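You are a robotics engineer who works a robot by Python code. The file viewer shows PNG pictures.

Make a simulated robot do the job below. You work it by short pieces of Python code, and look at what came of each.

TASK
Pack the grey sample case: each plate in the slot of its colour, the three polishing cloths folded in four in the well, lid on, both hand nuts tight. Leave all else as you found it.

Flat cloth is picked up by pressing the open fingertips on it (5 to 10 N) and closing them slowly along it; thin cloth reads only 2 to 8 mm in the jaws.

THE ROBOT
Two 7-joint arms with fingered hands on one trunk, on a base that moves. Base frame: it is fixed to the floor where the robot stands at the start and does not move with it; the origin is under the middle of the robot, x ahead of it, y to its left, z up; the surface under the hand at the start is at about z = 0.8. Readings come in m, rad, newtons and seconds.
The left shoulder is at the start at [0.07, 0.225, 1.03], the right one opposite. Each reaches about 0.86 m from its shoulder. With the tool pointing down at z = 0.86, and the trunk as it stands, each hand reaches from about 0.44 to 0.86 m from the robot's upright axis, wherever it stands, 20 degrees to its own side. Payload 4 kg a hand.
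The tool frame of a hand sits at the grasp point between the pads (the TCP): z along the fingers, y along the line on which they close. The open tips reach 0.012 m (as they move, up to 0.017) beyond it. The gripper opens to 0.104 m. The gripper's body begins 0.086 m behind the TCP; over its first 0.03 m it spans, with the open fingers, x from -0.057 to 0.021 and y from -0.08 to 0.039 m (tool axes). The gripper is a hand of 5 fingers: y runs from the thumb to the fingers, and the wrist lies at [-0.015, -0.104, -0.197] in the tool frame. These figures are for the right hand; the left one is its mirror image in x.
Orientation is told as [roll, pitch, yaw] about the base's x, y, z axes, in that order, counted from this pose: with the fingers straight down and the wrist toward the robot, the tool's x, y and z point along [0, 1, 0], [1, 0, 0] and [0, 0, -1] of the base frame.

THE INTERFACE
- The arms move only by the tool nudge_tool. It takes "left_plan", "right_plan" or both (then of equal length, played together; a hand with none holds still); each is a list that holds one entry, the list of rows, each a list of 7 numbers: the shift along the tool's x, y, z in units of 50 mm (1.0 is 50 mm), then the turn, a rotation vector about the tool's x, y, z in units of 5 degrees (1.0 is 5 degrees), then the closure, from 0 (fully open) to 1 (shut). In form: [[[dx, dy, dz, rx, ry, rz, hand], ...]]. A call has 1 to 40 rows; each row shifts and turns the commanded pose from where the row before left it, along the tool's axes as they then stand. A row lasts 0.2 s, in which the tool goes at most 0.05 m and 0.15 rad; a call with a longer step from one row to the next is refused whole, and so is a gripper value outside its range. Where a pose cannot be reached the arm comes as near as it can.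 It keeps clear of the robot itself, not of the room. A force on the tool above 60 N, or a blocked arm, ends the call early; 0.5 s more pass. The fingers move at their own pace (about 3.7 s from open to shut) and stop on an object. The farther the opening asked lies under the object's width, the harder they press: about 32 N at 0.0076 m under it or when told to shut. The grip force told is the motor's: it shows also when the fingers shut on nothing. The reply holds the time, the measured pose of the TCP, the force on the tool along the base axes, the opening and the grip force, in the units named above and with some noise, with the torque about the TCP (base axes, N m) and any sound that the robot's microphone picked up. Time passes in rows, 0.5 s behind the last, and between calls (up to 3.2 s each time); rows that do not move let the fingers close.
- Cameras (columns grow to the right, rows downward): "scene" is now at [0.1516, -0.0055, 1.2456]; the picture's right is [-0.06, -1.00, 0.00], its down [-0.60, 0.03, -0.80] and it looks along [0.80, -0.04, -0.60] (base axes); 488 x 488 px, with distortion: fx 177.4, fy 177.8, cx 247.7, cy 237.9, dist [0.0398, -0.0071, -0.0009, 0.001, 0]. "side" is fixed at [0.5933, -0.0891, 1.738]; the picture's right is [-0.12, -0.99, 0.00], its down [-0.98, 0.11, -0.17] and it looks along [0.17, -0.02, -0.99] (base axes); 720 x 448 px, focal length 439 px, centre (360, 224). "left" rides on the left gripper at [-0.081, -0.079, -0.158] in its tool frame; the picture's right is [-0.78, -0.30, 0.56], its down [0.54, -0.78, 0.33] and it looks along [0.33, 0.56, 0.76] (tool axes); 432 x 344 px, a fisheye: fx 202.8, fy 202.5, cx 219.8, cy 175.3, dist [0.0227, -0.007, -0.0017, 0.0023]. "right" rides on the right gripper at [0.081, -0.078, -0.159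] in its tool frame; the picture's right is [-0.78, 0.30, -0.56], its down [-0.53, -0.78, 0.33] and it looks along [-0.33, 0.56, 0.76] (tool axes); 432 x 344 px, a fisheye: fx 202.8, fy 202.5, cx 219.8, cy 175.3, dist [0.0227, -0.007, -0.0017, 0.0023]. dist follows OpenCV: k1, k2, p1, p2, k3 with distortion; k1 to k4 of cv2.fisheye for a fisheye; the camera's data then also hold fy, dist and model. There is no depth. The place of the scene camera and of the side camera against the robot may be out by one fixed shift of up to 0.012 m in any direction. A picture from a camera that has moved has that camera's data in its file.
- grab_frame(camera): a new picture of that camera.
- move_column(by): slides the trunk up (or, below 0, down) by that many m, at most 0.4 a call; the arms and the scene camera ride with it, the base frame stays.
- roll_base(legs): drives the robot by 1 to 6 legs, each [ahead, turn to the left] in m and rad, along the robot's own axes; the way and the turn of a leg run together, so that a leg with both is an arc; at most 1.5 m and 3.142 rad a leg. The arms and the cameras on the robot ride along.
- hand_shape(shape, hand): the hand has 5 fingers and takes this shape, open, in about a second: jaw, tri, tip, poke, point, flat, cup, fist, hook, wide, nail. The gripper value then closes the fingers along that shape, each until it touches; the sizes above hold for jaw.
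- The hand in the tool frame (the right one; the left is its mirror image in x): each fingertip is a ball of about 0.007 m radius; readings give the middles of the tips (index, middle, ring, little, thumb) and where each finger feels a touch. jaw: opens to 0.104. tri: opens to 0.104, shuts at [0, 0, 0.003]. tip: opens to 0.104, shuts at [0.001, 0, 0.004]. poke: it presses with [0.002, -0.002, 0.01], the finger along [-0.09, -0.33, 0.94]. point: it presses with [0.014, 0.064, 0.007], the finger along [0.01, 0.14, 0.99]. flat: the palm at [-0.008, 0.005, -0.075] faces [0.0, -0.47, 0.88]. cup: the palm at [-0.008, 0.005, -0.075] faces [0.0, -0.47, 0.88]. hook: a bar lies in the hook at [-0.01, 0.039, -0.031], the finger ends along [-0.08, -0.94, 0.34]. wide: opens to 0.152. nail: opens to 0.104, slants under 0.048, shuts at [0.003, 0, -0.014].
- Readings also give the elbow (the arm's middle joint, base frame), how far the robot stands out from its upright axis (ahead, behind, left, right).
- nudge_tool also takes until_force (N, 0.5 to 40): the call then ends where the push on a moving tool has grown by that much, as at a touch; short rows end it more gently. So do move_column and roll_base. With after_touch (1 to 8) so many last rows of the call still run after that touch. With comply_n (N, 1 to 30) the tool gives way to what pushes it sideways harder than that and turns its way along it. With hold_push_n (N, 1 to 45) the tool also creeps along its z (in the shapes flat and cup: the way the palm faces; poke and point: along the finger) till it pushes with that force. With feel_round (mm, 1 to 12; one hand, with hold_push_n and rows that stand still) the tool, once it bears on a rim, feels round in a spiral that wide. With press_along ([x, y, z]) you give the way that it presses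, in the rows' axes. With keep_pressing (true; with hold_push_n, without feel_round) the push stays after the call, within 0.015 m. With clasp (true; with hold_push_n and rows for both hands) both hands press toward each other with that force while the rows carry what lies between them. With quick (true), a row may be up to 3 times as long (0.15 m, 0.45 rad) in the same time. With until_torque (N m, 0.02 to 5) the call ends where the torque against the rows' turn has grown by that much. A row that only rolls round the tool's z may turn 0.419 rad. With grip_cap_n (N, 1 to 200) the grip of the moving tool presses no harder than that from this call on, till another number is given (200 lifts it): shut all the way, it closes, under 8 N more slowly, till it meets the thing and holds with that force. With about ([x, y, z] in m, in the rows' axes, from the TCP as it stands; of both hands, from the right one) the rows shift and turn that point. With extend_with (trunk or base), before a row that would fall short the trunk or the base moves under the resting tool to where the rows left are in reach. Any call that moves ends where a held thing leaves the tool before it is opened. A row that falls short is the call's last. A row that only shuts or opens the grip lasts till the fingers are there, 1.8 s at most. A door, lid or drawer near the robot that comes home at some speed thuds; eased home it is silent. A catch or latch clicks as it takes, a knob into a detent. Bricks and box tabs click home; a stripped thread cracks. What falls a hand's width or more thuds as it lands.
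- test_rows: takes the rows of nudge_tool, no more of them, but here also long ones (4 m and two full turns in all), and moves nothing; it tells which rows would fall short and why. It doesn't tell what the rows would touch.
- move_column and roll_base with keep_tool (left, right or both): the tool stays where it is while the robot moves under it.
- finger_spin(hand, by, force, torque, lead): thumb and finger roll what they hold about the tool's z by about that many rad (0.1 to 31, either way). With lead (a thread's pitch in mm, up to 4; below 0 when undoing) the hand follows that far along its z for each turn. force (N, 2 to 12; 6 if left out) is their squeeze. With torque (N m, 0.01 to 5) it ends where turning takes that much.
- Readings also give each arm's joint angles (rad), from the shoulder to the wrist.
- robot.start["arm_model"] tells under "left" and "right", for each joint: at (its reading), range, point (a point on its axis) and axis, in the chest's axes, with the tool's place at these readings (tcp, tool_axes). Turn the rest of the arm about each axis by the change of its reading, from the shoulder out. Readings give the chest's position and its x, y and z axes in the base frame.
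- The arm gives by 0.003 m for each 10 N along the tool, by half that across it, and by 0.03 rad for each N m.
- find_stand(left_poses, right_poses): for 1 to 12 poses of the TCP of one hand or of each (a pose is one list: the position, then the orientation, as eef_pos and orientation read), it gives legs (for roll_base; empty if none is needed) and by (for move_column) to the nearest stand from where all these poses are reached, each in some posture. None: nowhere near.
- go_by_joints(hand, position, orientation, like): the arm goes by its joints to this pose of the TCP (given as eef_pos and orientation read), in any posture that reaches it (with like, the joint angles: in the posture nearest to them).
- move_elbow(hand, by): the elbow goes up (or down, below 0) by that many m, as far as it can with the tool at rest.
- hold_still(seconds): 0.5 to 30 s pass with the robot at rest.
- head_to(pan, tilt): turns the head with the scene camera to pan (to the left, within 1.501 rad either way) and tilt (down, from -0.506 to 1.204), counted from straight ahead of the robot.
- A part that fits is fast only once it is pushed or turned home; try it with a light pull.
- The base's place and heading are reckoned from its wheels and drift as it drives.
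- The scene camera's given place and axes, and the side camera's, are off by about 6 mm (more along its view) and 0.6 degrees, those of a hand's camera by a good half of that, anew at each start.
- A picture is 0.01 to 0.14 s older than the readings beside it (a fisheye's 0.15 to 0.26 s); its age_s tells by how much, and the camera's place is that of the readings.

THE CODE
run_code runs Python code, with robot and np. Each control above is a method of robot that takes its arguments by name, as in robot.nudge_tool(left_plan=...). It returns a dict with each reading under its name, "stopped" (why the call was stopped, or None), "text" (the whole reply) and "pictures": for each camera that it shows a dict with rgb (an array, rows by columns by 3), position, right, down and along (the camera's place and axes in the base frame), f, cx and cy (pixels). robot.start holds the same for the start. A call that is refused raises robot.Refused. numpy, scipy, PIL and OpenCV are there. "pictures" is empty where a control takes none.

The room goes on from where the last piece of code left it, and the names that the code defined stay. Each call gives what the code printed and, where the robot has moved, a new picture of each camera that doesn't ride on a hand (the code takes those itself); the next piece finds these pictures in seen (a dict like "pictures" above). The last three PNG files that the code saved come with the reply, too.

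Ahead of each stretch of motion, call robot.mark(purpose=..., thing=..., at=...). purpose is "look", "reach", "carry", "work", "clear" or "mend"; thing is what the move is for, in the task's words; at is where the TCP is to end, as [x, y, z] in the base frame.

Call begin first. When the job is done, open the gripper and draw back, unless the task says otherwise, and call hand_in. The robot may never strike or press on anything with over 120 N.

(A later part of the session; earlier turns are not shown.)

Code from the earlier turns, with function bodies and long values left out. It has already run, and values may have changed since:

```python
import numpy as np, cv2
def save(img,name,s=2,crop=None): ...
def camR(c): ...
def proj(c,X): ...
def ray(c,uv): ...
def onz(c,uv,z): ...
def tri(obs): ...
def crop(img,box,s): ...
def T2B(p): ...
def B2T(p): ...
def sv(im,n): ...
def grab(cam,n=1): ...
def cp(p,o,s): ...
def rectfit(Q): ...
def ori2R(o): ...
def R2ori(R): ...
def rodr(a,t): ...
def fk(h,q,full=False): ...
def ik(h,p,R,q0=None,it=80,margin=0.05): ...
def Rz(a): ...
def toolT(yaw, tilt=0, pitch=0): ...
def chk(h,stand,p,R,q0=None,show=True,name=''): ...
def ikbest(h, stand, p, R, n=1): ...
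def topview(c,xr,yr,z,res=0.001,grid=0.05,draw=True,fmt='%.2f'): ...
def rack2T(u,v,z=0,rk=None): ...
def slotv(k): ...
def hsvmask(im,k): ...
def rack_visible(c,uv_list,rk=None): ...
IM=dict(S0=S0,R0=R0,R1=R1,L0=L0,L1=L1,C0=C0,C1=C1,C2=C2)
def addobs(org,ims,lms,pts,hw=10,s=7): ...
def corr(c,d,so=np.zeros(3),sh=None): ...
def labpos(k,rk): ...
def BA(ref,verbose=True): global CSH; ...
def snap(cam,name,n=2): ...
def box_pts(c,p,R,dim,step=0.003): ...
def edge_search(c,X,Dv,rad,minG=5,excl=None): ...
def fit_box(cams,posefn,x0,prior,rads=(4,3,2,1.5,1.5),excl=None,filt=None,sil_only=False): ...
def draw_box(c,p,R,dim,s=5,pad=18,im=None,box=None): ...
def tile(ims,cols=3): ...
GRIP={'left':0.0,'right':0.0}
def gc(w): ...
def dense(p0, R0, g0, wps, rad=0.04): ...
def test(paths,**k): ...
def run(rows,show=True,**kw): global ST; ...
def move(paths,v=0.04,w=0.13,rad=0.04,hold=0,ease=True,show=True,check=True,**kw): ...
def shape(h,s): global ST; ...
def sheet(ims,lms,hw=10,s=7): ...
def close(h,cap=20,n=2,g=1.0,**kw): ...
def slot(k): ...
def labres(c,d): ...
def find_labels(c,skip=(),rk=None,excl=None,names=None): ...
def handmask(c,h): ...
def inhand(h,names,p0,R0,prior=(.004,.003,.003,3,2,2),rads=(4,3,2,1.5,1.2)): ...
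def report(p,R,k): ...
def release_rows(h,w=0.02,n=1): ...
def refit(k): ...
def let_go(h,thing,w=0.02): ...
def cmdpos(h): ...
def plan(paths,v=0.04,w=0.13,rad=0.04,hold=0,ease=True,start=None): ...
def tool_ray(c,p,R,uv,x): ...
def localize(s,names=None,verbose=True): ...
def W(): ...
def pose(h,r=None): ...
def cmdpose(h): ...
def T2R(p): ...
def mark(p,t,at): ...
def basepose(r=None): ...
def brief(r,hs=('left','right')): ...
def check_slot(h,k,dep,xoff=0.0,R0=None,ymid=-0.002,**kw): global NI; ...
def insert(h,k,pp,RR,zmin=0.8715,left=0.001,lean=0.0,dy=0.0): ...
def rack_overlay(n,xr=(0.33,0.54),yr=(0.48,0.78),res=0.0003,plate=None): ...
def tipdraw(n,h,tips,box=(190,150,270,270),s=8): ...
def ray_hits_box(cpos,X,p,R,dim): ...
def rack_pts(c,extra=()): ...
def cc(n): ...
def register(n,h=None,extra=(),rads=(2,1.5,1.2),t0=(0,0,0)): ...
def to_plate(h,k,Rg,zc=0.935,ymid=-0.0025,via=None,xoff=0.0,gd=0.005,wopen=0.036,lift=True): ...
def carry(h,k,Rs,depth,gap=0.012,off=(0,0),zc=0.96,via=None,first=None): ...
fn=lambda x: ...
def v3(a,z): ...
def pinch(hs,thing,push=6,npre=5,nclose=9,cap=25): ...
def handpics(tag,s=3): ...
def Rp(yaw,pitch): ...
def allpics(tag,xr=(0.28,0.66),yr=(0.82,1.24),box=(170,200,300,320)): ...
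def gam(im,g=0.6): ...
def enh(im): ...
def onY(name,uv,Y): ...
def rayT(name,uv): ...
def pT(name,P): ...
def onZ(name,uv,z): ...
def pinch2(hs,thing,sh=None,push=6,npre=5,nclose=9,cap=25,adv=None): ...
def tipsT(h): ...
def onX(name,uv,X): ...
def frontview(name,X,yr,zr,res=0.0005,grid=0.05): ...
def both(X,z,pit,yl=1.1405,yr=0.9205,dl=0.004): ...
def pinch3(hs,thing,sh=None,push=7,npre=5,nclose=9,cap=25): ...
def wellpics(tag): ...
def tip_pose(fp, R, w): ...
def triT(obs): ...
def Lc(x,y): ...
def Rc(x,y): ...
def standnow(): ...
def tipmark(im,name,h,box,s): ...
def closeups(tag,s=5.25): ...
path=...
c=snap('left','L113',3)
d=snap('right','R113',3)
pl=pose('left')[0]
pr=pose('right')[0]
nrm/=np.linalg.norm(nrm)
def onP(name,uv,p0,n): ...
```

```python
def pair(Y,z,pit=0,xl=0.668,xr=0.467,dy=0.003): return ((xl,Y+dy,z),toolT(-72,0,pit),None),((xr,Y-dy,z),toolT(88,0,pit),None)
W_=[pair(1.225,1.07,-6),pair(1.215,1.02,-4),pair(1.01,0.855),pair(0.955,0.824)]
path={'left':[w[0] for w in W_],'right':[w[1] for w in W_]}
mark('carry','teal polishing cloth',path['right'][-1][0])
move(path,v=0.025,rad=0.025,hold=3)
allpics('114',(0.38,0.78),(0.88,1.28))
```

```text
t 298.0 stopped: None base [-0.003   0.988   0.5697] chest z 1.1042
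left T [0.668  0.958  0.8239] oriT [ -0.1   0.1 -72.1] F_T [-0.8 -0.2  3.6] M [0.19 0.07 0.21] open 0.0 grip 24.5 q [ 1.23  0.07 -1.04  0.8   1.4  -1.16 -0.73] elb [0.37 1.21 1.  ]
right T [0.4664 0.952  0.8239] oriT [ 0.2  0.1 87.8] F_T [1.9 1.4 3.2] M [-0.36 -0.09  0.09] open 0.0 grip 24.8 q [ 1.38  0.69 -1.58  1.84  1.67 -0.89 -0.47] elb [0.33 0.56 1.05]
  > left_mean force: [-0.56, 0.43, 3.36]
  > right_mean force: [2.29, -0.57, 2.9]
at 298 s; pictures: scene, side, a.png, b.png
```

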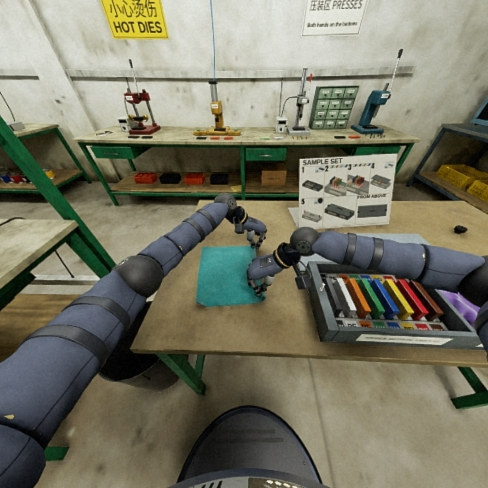

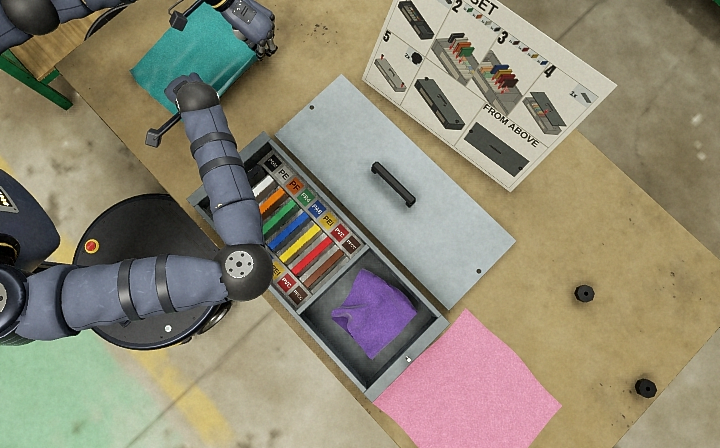

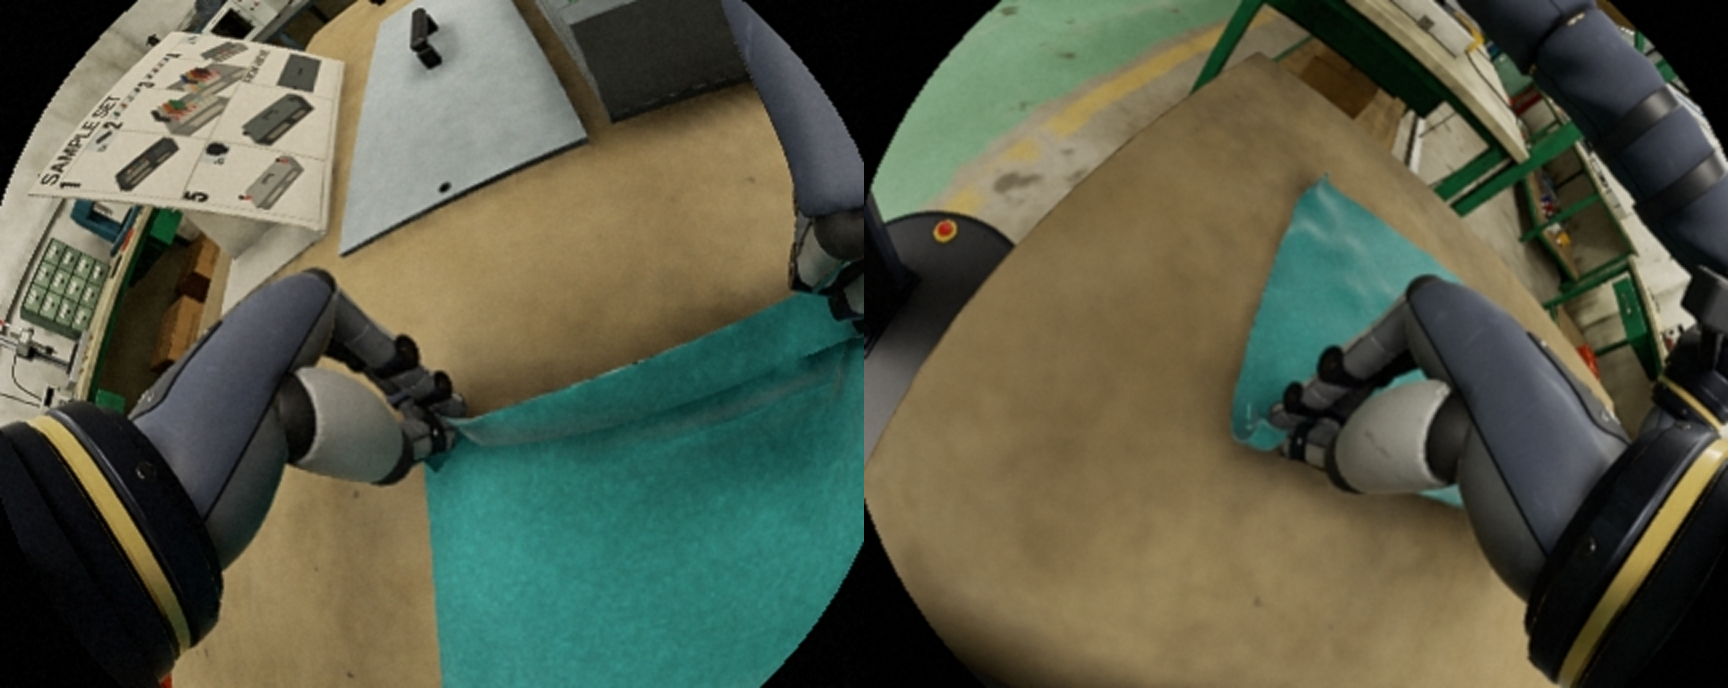

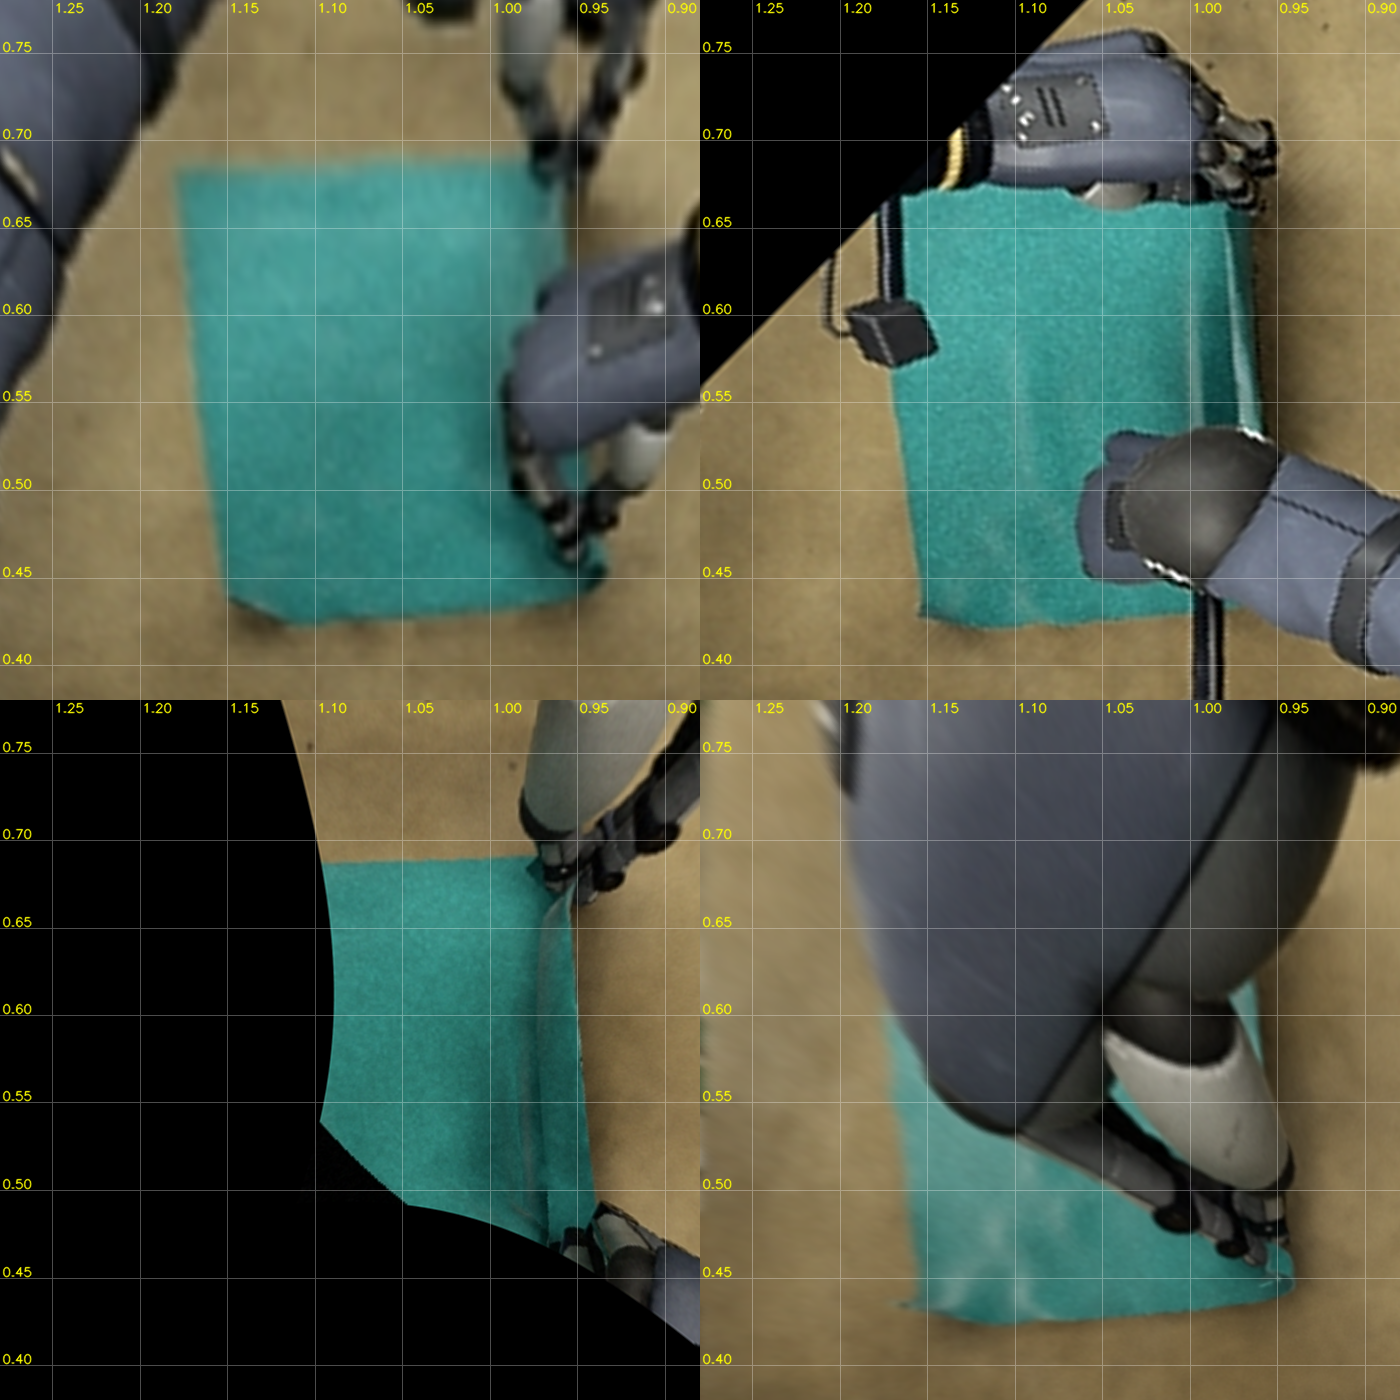

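```python
mark('clear','teal polishing cloth',[0.466,0.96,0.86])
run({'left':[[0,0,0,0,0,0,gc(0.022)]],'right':[[0,0,0,0,0,0,gc(0.022)]]},show=False)
pL=np.array([0.664,1.0485,0.823]); RL=toolT(-78); pR=np.array([0.456,1.0265,0.823]); RR=toolT(93)
path={'left':[((0.668,0.962,0.862),toolT(-73),gc(0.03)),(pL+[0,-0.006,0.035],RL,gc(0.04)),(pL,RL,gc(0.04))],
      'right':[((0.466,0.954,0.862),toolT(89),gc(0.03)),(pR+[0,-0.006,0.035],RR,gc(0.04)),(pR,RR,gc(0.04))]}
mark('reach','teal polishing cloth',pR)
move(path,v=0.025,rad=0.02,hold=2)
allpics('115',(0.38,0.78),(0.88,1.28))
```

```text
t 301.5 stopped: None base [-0.003   0.988   0.5697] chest z 1.1047
left T [0.6644 1.0488 0.8225] oriT [ -0.2   0.1 -77.8] F_T [-1.  -0.9  1.3] M [ 0.19 -0.23  0.26] open 0.0382 grip 0.1 q [ 1.2   0.25 -1.    0.87  1.5  -1.27 -0.93] elb [0.36 1.27 1.  ]
right T [0.4562 1.0268 0.8224] oriT [-0.2  0.1 92.8] F_T [ 1.1  2.3 -0.1] M [-0.37 -0.09  0.2 ] open 0.0391 grip 0.2 q [ 1.39  0.48 -1.61  1.75  1.64 -0.88 -0.42] elb [0.36 0.62 1.05]
  > left_mean force: [-1.18, 0.1, 1.3]
  > right_mean force: [2.43, 0.35, -0.17]
at 302 s; pictures: scene, side, a.png, b.png
```

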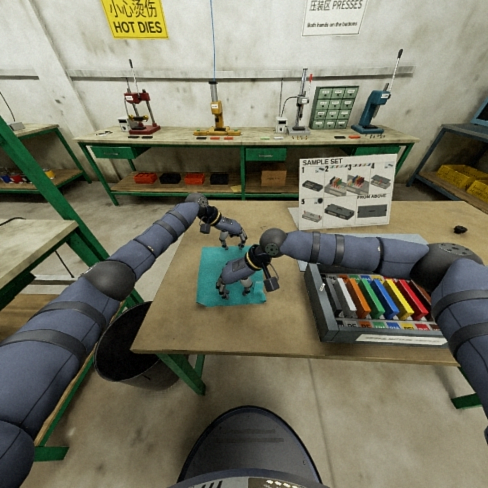

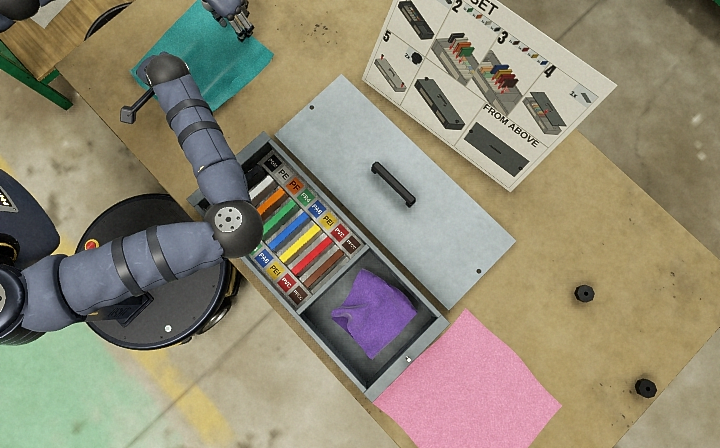

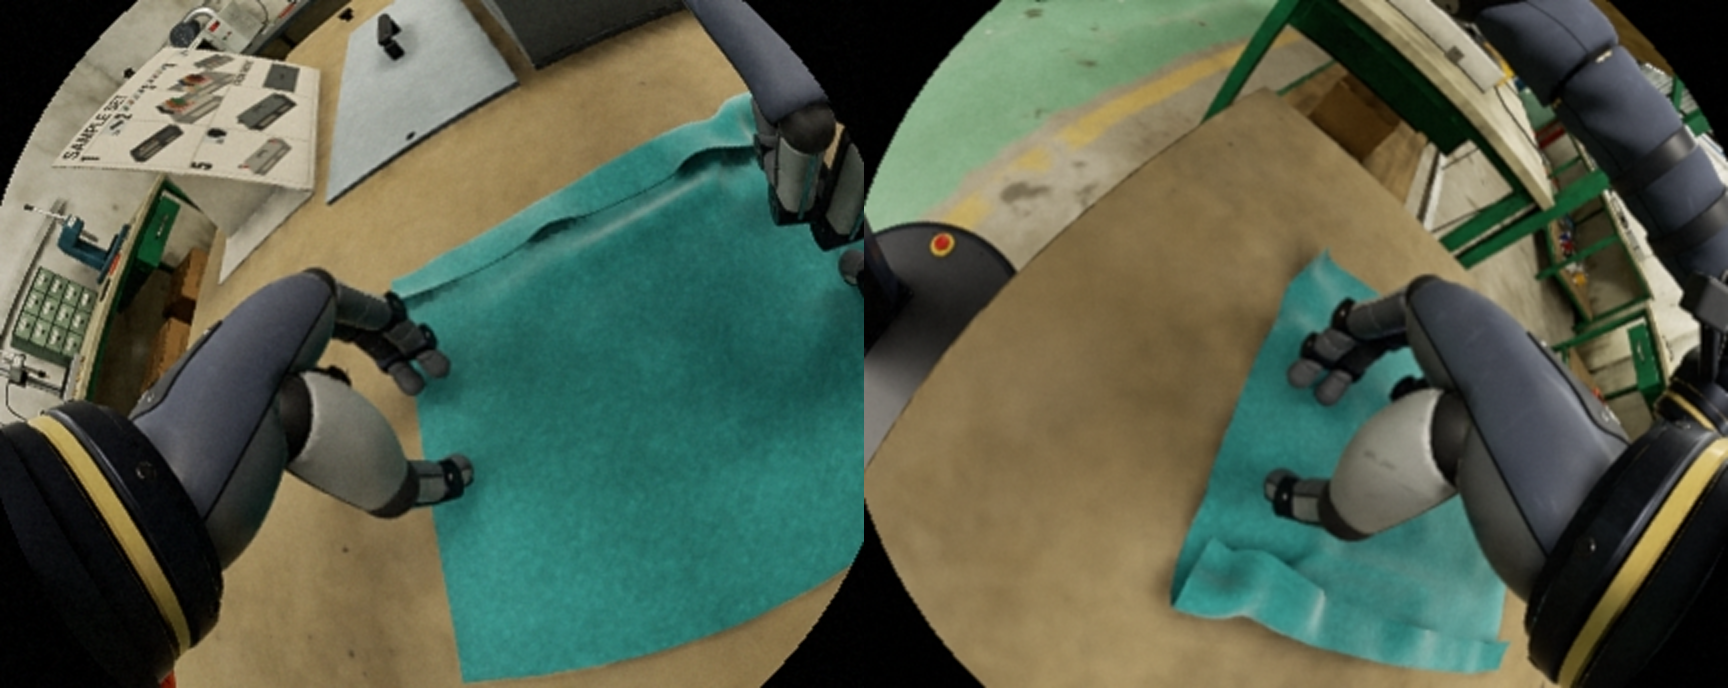

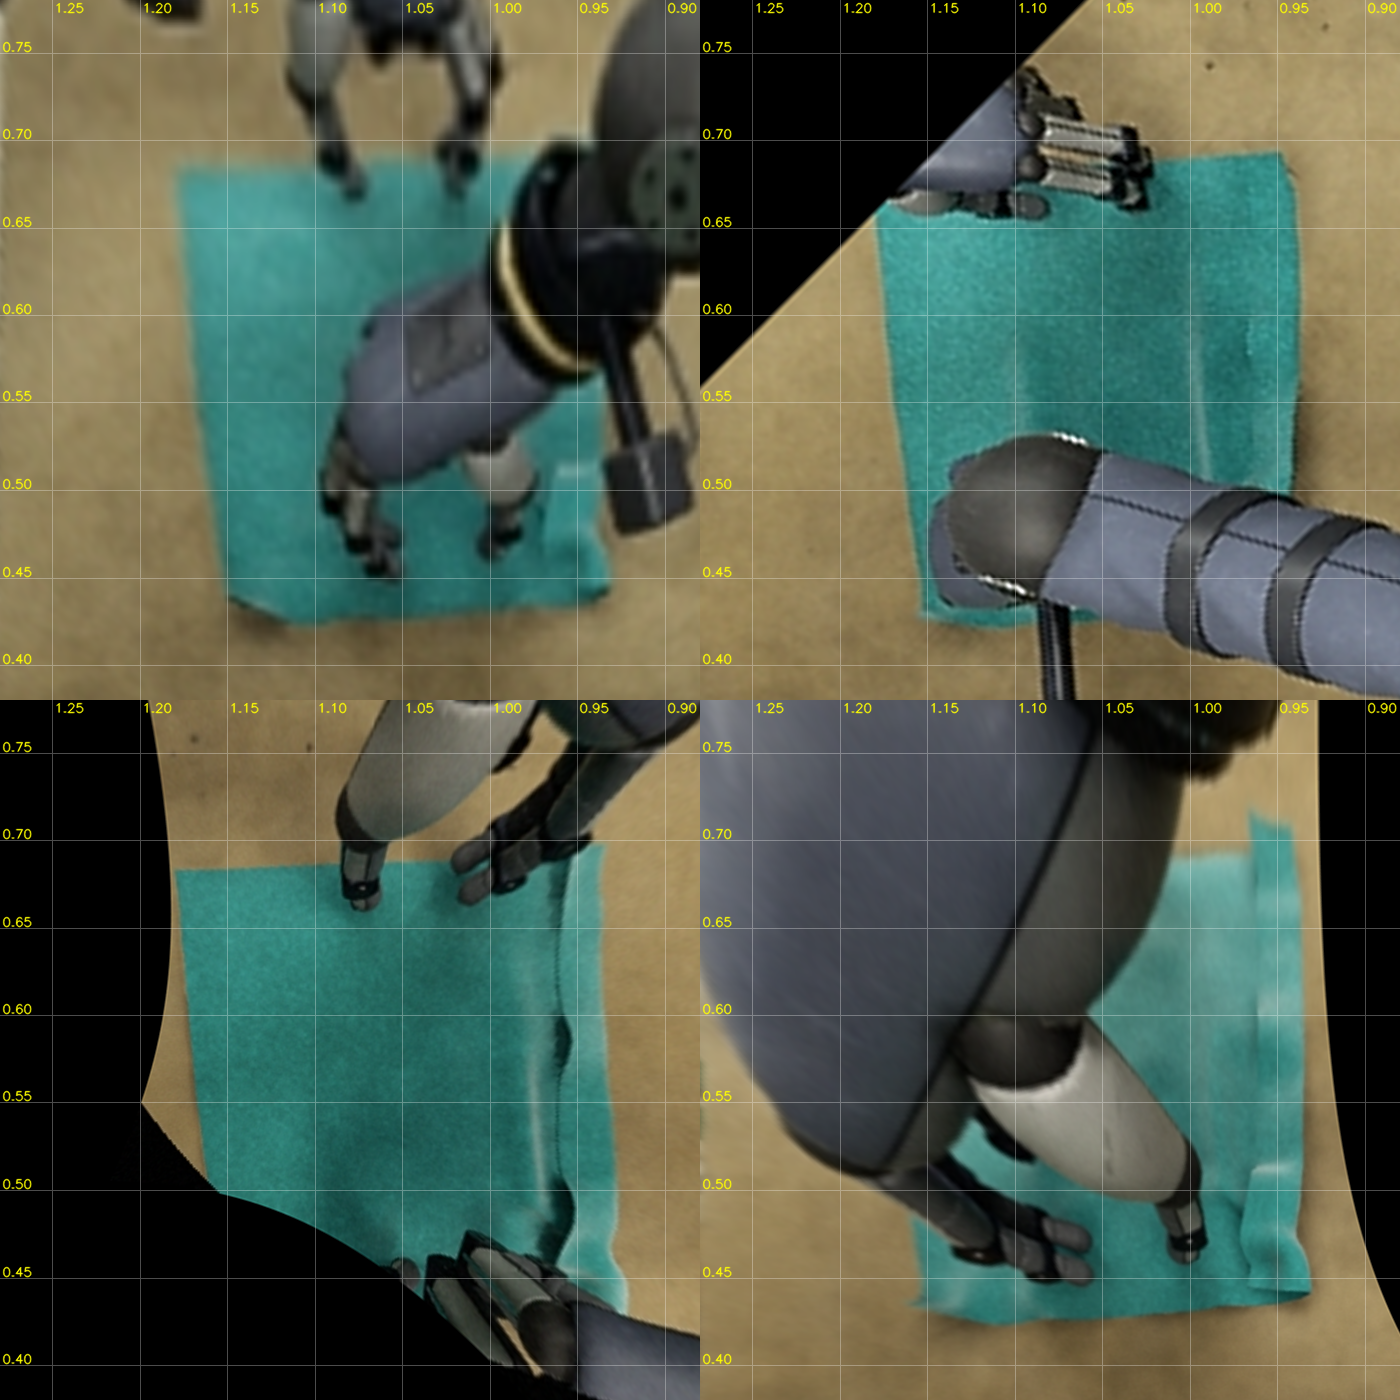

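```python
pinch3(['left','right'],'teal polishing cloth',sh={'left':(0,0.0005,-0.004),'right':(-0.001,0,-0.004)},push=6,npre=4,nclose=8)
allpics('116',(0.38,0.78),(0.88,1.28))
```

```text
t 308.9 stopped: None base [-0.003   0.988   0.5697] chest z 1.1047
left T [0.664  1.049  0.8126] oriT [ -0.2   0.1 -77.8] F_T [-0.5 -0.2  2.4] M [ 0.06 -0.24  0.16] open 0.0 grip 24.7 q [ 1.19  0.25 -1.    0.86  1.5  -1.26 -0.95] elb [0.36 1.27 0.99]
right T [0.4551 1.027  0.8129] oriT [-0.1 -0.3 93.2] F_T [2.1 1.9 6.1] M [-0.19  0.02 -0.02] open 0.0 grip 25.2 q [ 1.37  0.48 -1.61  1.74  1.63 -0.87 -0.44] elb [0.36 0.62 1.04]
  > left_mean force: [-0.26, 0.47, 1.95]
  > right_mean force: [1.83, -0.26, 5.44]
left [[0.6565, 1.0456, 0.8084], [0.6728, 1.0523, 0.8095], [0.6636, 1.051, 0.8101]]
right [[0.4453, 1.0288, 0.8089], [0.4635, 1.0284, 0.809], [0.4556, 1.0183, 0.8095]]
at 309 s; pictures: scene, side, a.png, b.png
```

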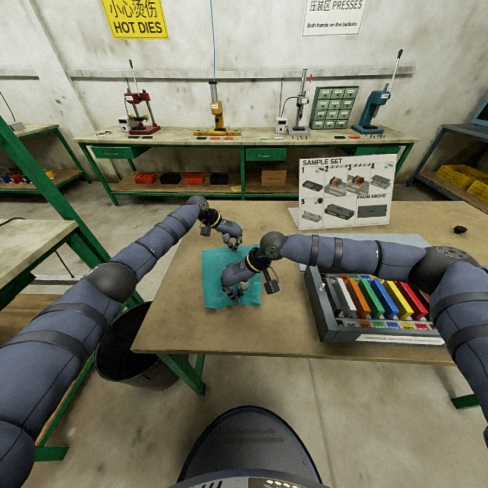

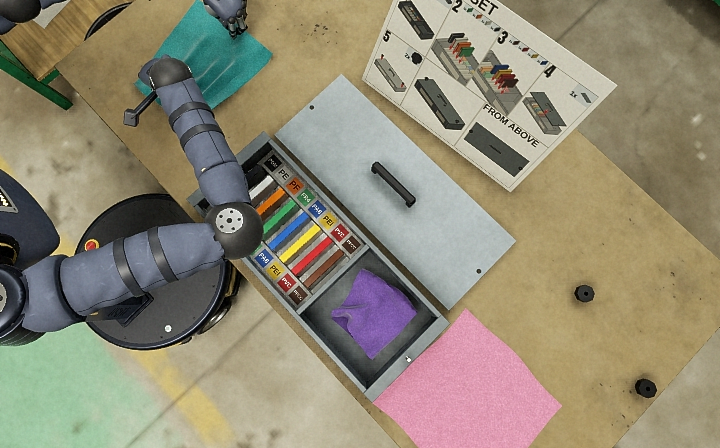

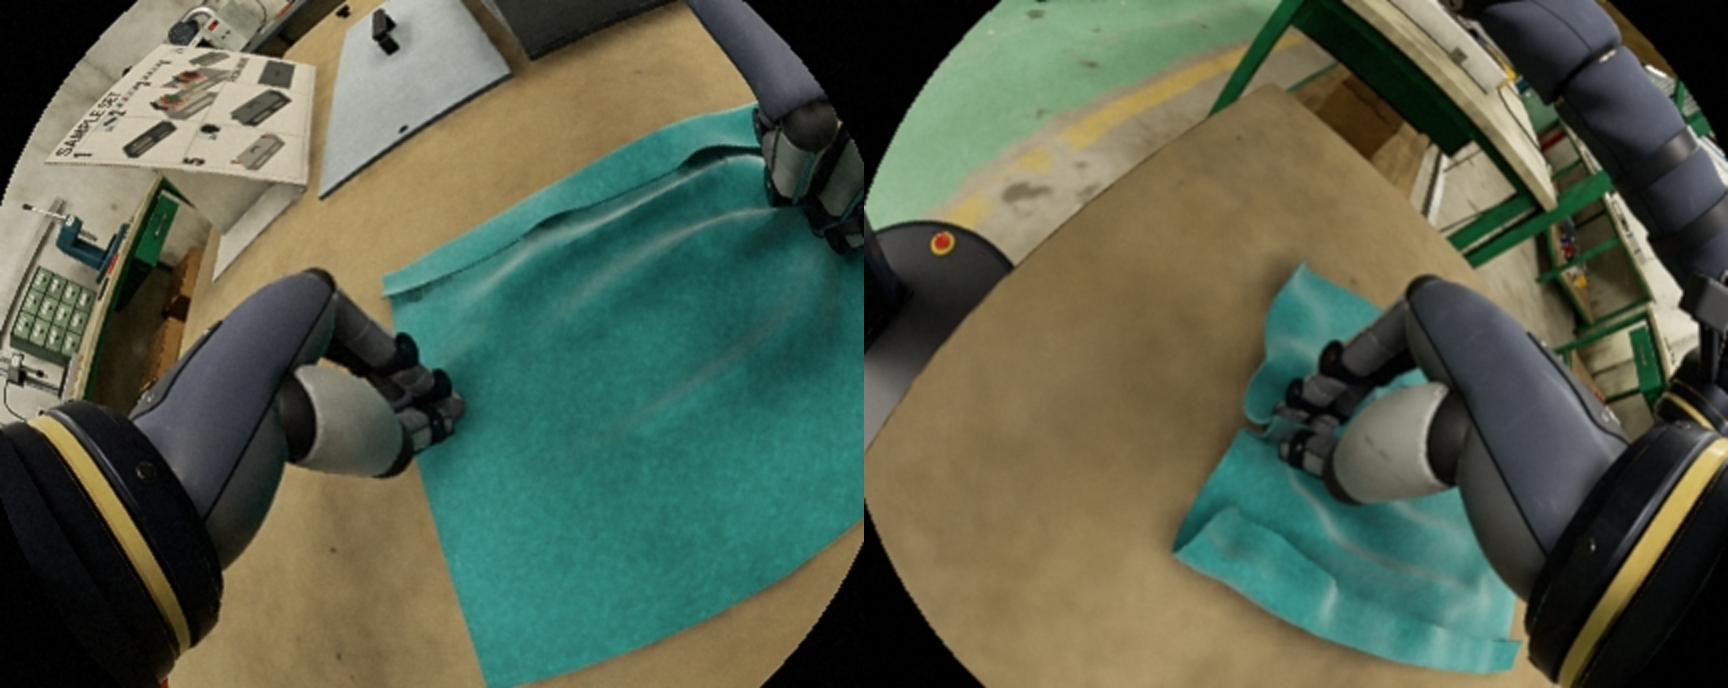

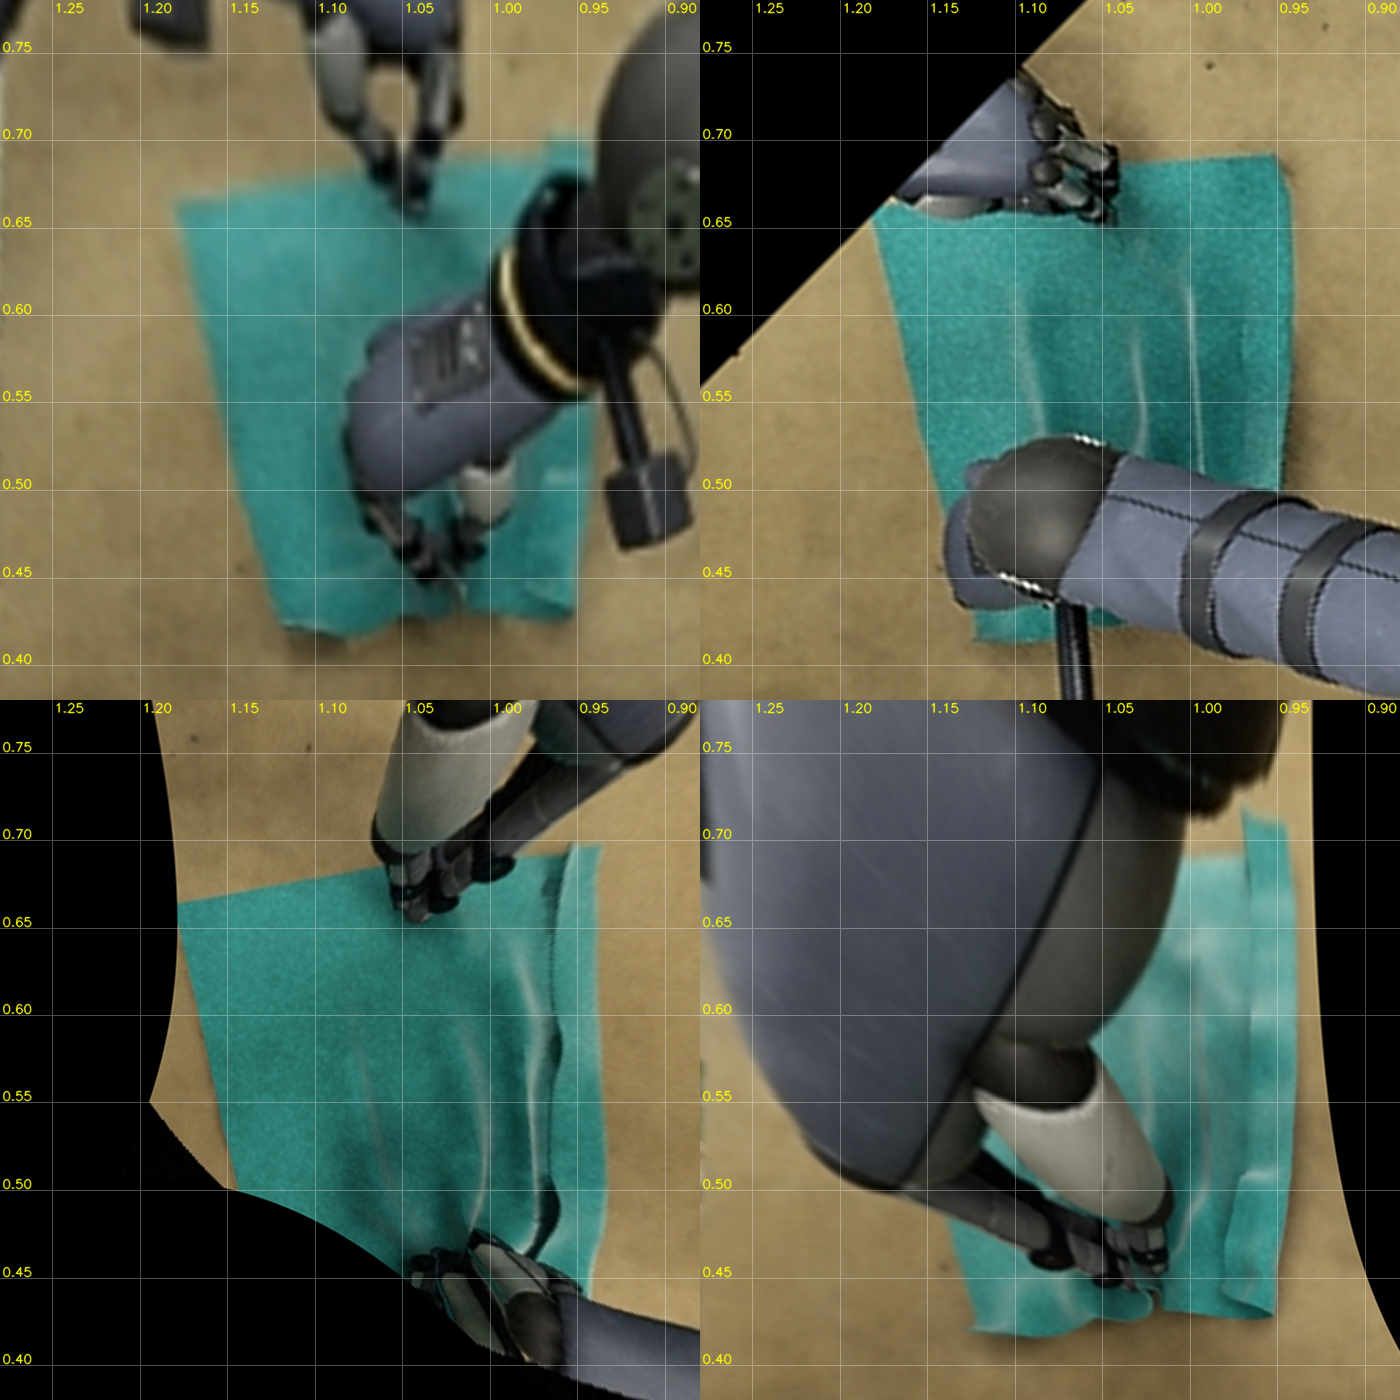

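```python
mark('mend','teal polishing cloth',[0.662,1.0495,0.812])
move({'left':[((0.663,1.049,0.822),toolT(-78),1.0),((0.662,1.0495,0.822),toolT(-78),gc(0.04))]},v=0.012,rad=0.001,hold=1,show=False)
g0=GRIP['left']
run({'left':[[0,0,0.007/0.05,0,0,0,g0]]+[[0,0,0,0,0,0,g0]]*6},hold_push_n=8)
print(tipsT('left'))
```

```text
t 313.0 stopped: None base [-0.003   0.988   0.5697] chest z 1.1048
left T [0.6614 1.0493 0.8129] oriT [  0.1   0.1 -77.9] F_T [-0.2  3.2  9.4] M [-0.2  -0.02  0.11] open 0.0391 grip 0.0 q [ 1.18  0.25 -0.99  0.88  1.49 -1.26 -0.94] elb [0.36 1.27 0.99]
  > left_mean force: [2.04, 1.94, 7.04]
  > right_mean force: [1.67, -0.56, 5.16]
[[0.6576 1.0205 0.8093]
 [0.6754 1.025  0.8087]
 [0.6845 1.0617 0.8677]
 [0.6949 1.0644 0.8754]
 [0.6561 1.0772 0.8097]]
at 313 s; pictures: scene, side
```

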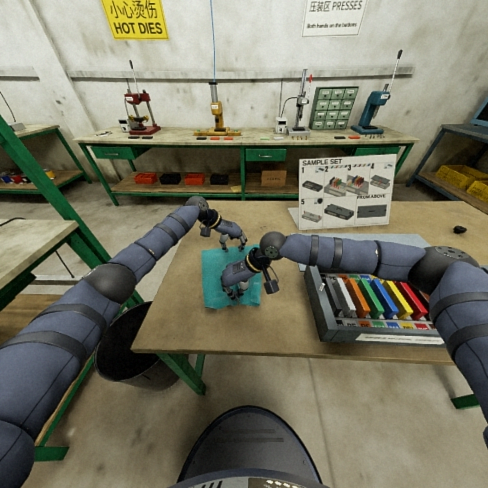

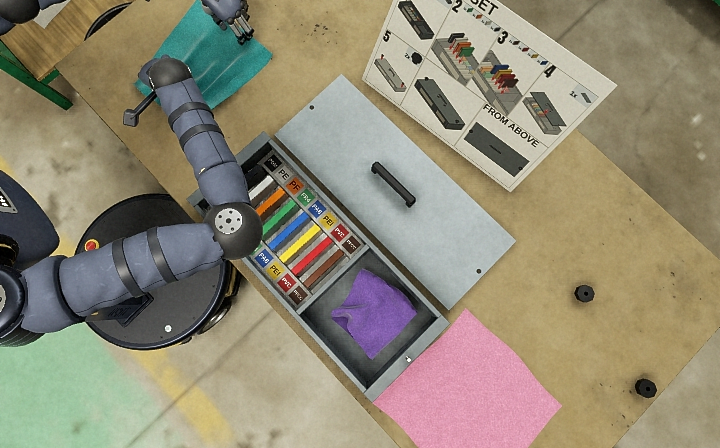

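```python
g0=GRIP['left']
run({'left':[[0,0,0,0,0,0,g0]]*2+[[0,0,0,0,0,0,1.0]]*8},hold_push_n=8,grip_cap_n=25)
print(tipsT('left'))
allpics('117',(0.38,0.78),(0.88,1.28))
```

```text
t 317.2 stopped: None base [-0.003   0.988   0.5697] chest z 1.1047
left T [0.6617 1.0498 0.8128] oriT [  0.2  -0.1 -77.9] F_T [-1.2  2.5  8. ] M [-0.17 -0.11  0.17] open 0.0 grip 25.6 q [ 1.18  0.26 -0.99  0.88  1.49 -1.26 -0.94] elb [0.36 1.27 0.99]
  > left_mean force: [1.65, 2.17, 8.05]
  > right_mean force: [1.44, -0.57, 4.86]
[[0.6511 1.0454 0.8092]
 [0.6708 1.0497 0.81  ]
 [0.685  1.0591 0.8793]
 [0.6958 1.0637 0.8831]
 [0.6597 1.0595 0.8096]]
at 317 s; pictures: scene, side, a.png, b.png
```

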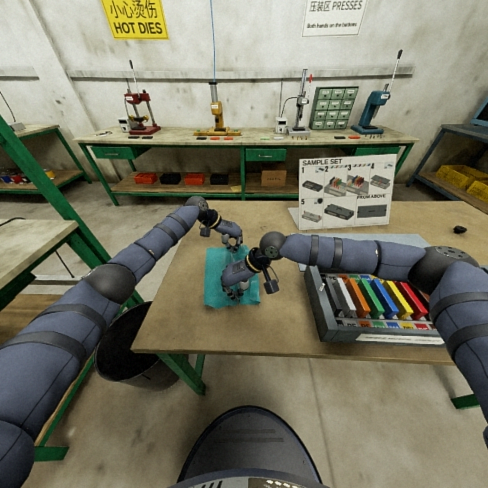

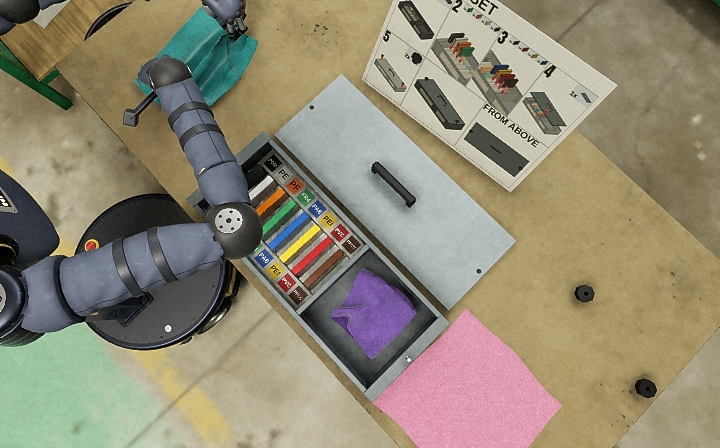

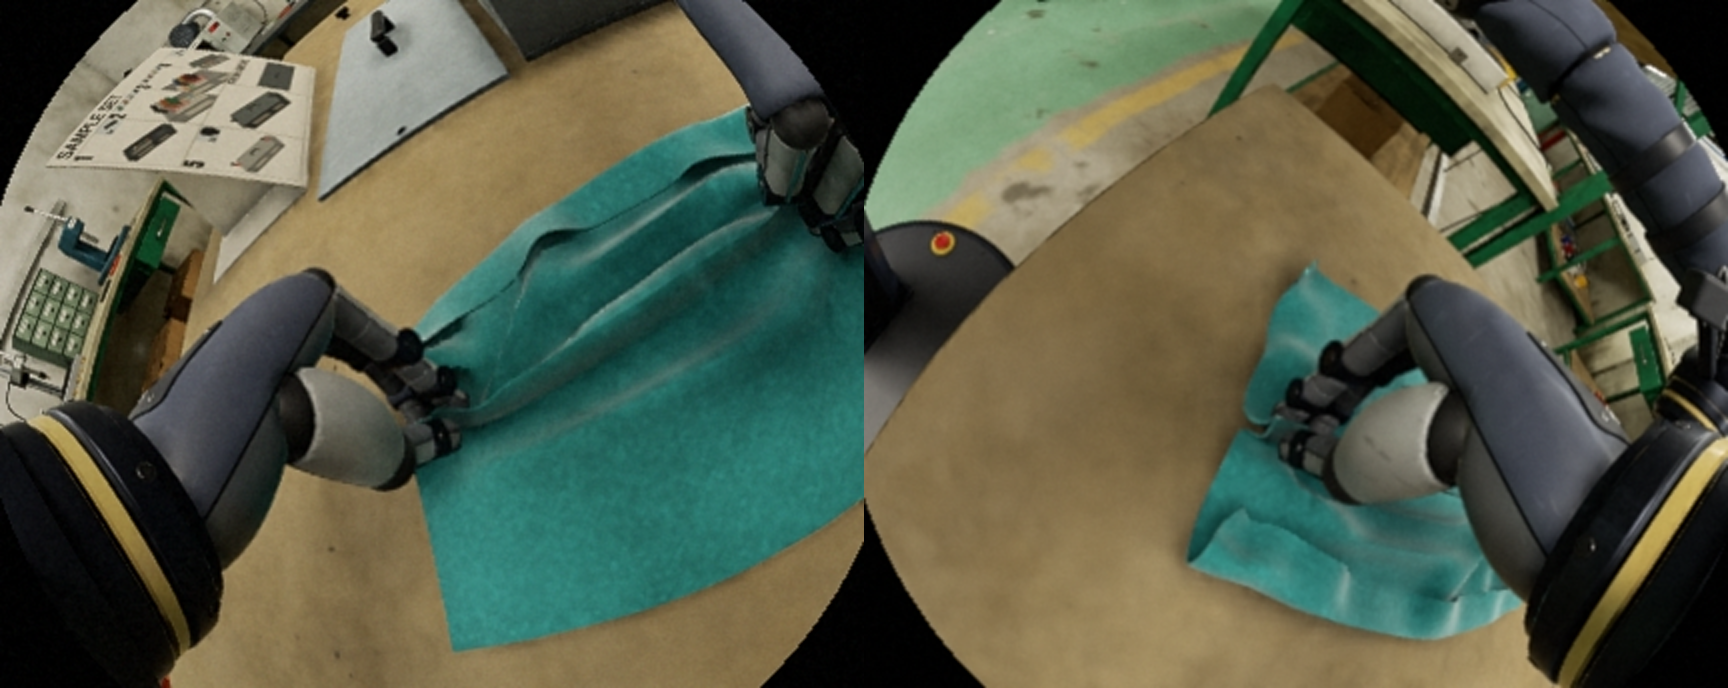

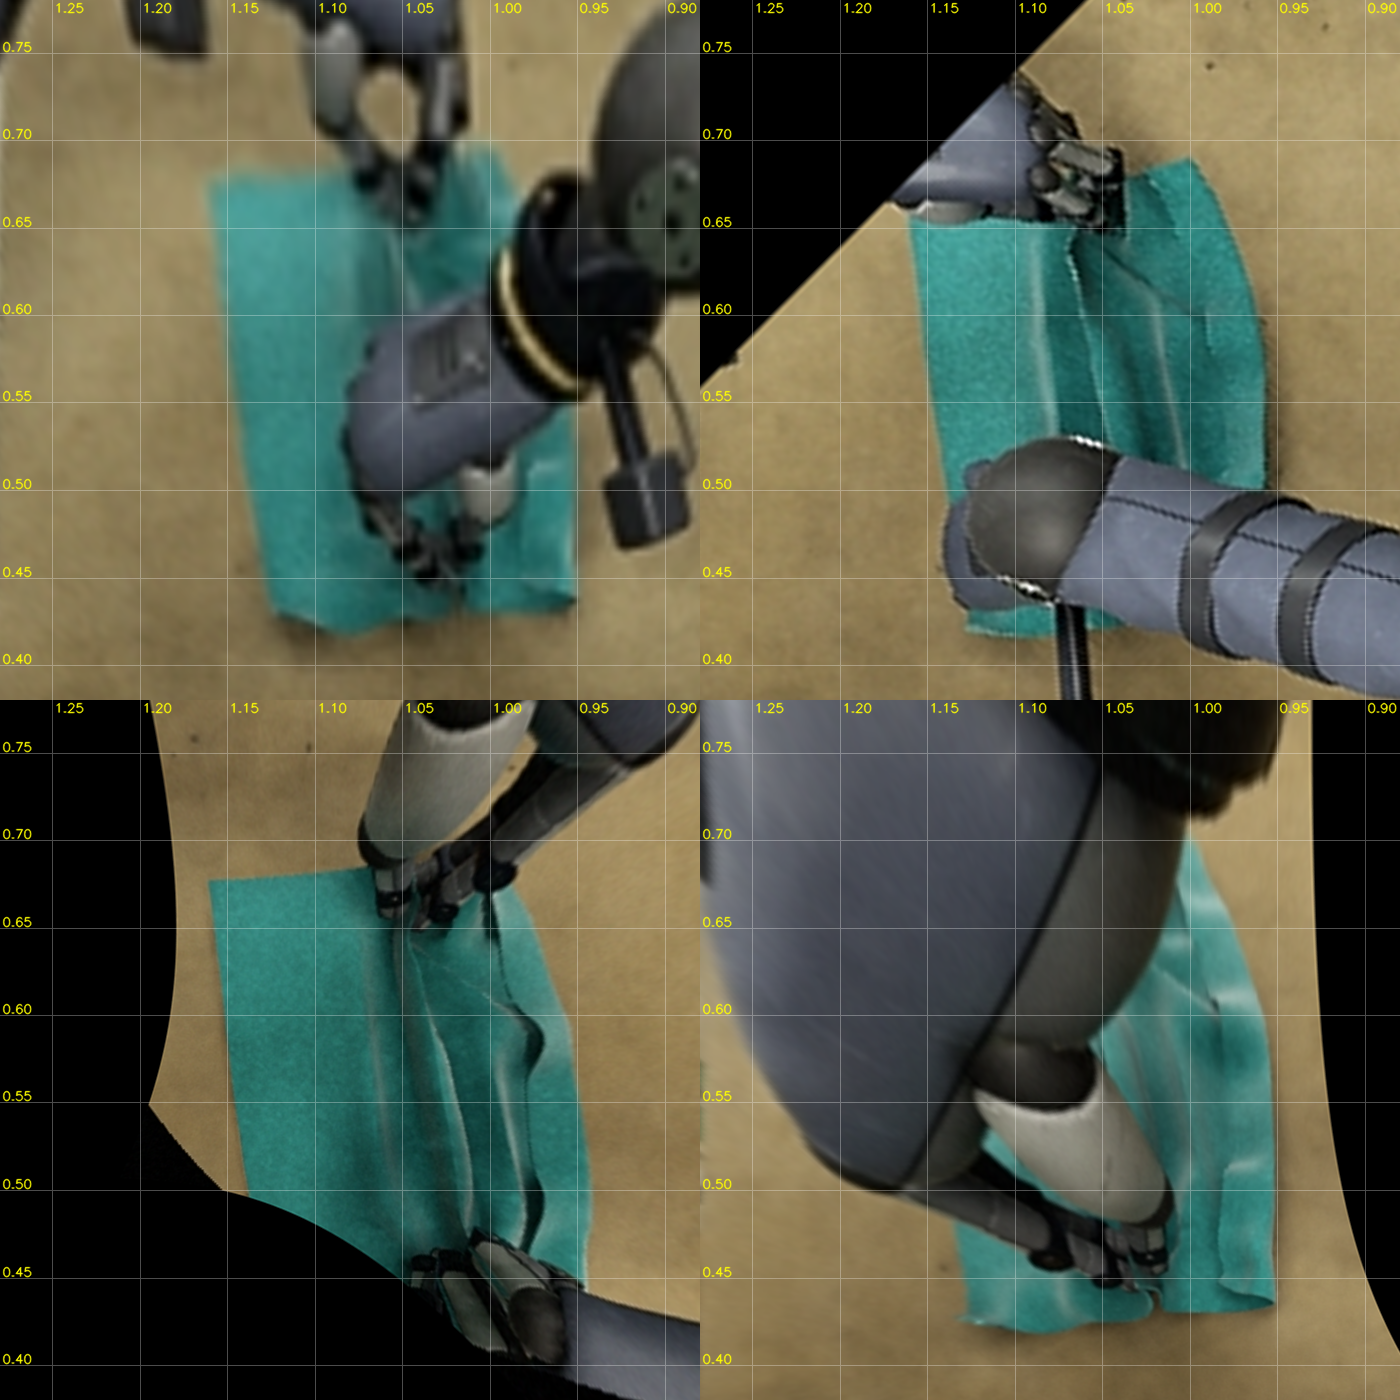

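```python
path={'left':[((0.6617,1.048,0.88),None,None),((0.660,1.015,0.965),toolT(-80),None)],'right':[((0.4551,1.026,0.88),None,None),((0.4535,0.998,0.965),toolT(92),None)]}
mark('carry','teal polishing cloth',path['right'][-1][0])
move(path,v=0.022,rad=0.03,hold=3)
c=snap('left','L118',3); d=snap('right','R118',3); snap('scene','C118',4); snap('side','S118',4)
sv(np.hstack([crop(c['rgb'],(0,0,432,344),2),crop(d['rgb'],(0,0,432,344),2)]),'a.png')
sv(np.hstack([crop(IM['C118']['rgb'],(180,170,300,310),5.715)[:800],crop(IM['S118']['rgb'],(110,0,270,160),5)]),'b.png')
```

```text
t 319.9 stopped: None base [-0.003   0.988   0.5697] chest z 1.1047
left T [0.6601 1.0144 0.9652] oriT [  0.1  -0.1 -79.8] F_T [-0.9  1.  -0.4] M [-0.18 -0.08  0.03] open 0.0 grip 25.2 q [ 1.42  0.18 -0.93  0.88  1.51 -1.47 -0.79] elb [0.38 1.25 1.07]
right T [0.4533 0.9981 0.9646] oriT [ 0.  -0.1 92.1] F_T [ 0.9  0.6 -0.9] M [ 0.14 -0.2   0.01] open 0.0 grip 25.2 q [ 1.6   0.56 -1.42  1.83  1.85 -1.11 -0.36] elb [0.36 0.59 1.12]
  > left_mean force: [0.01, 1.04, -0.29]
  > right_mean force: [1.1, -0.29, -0.89]
at 320 s; pictures: scene, side, a.png, b.png
```

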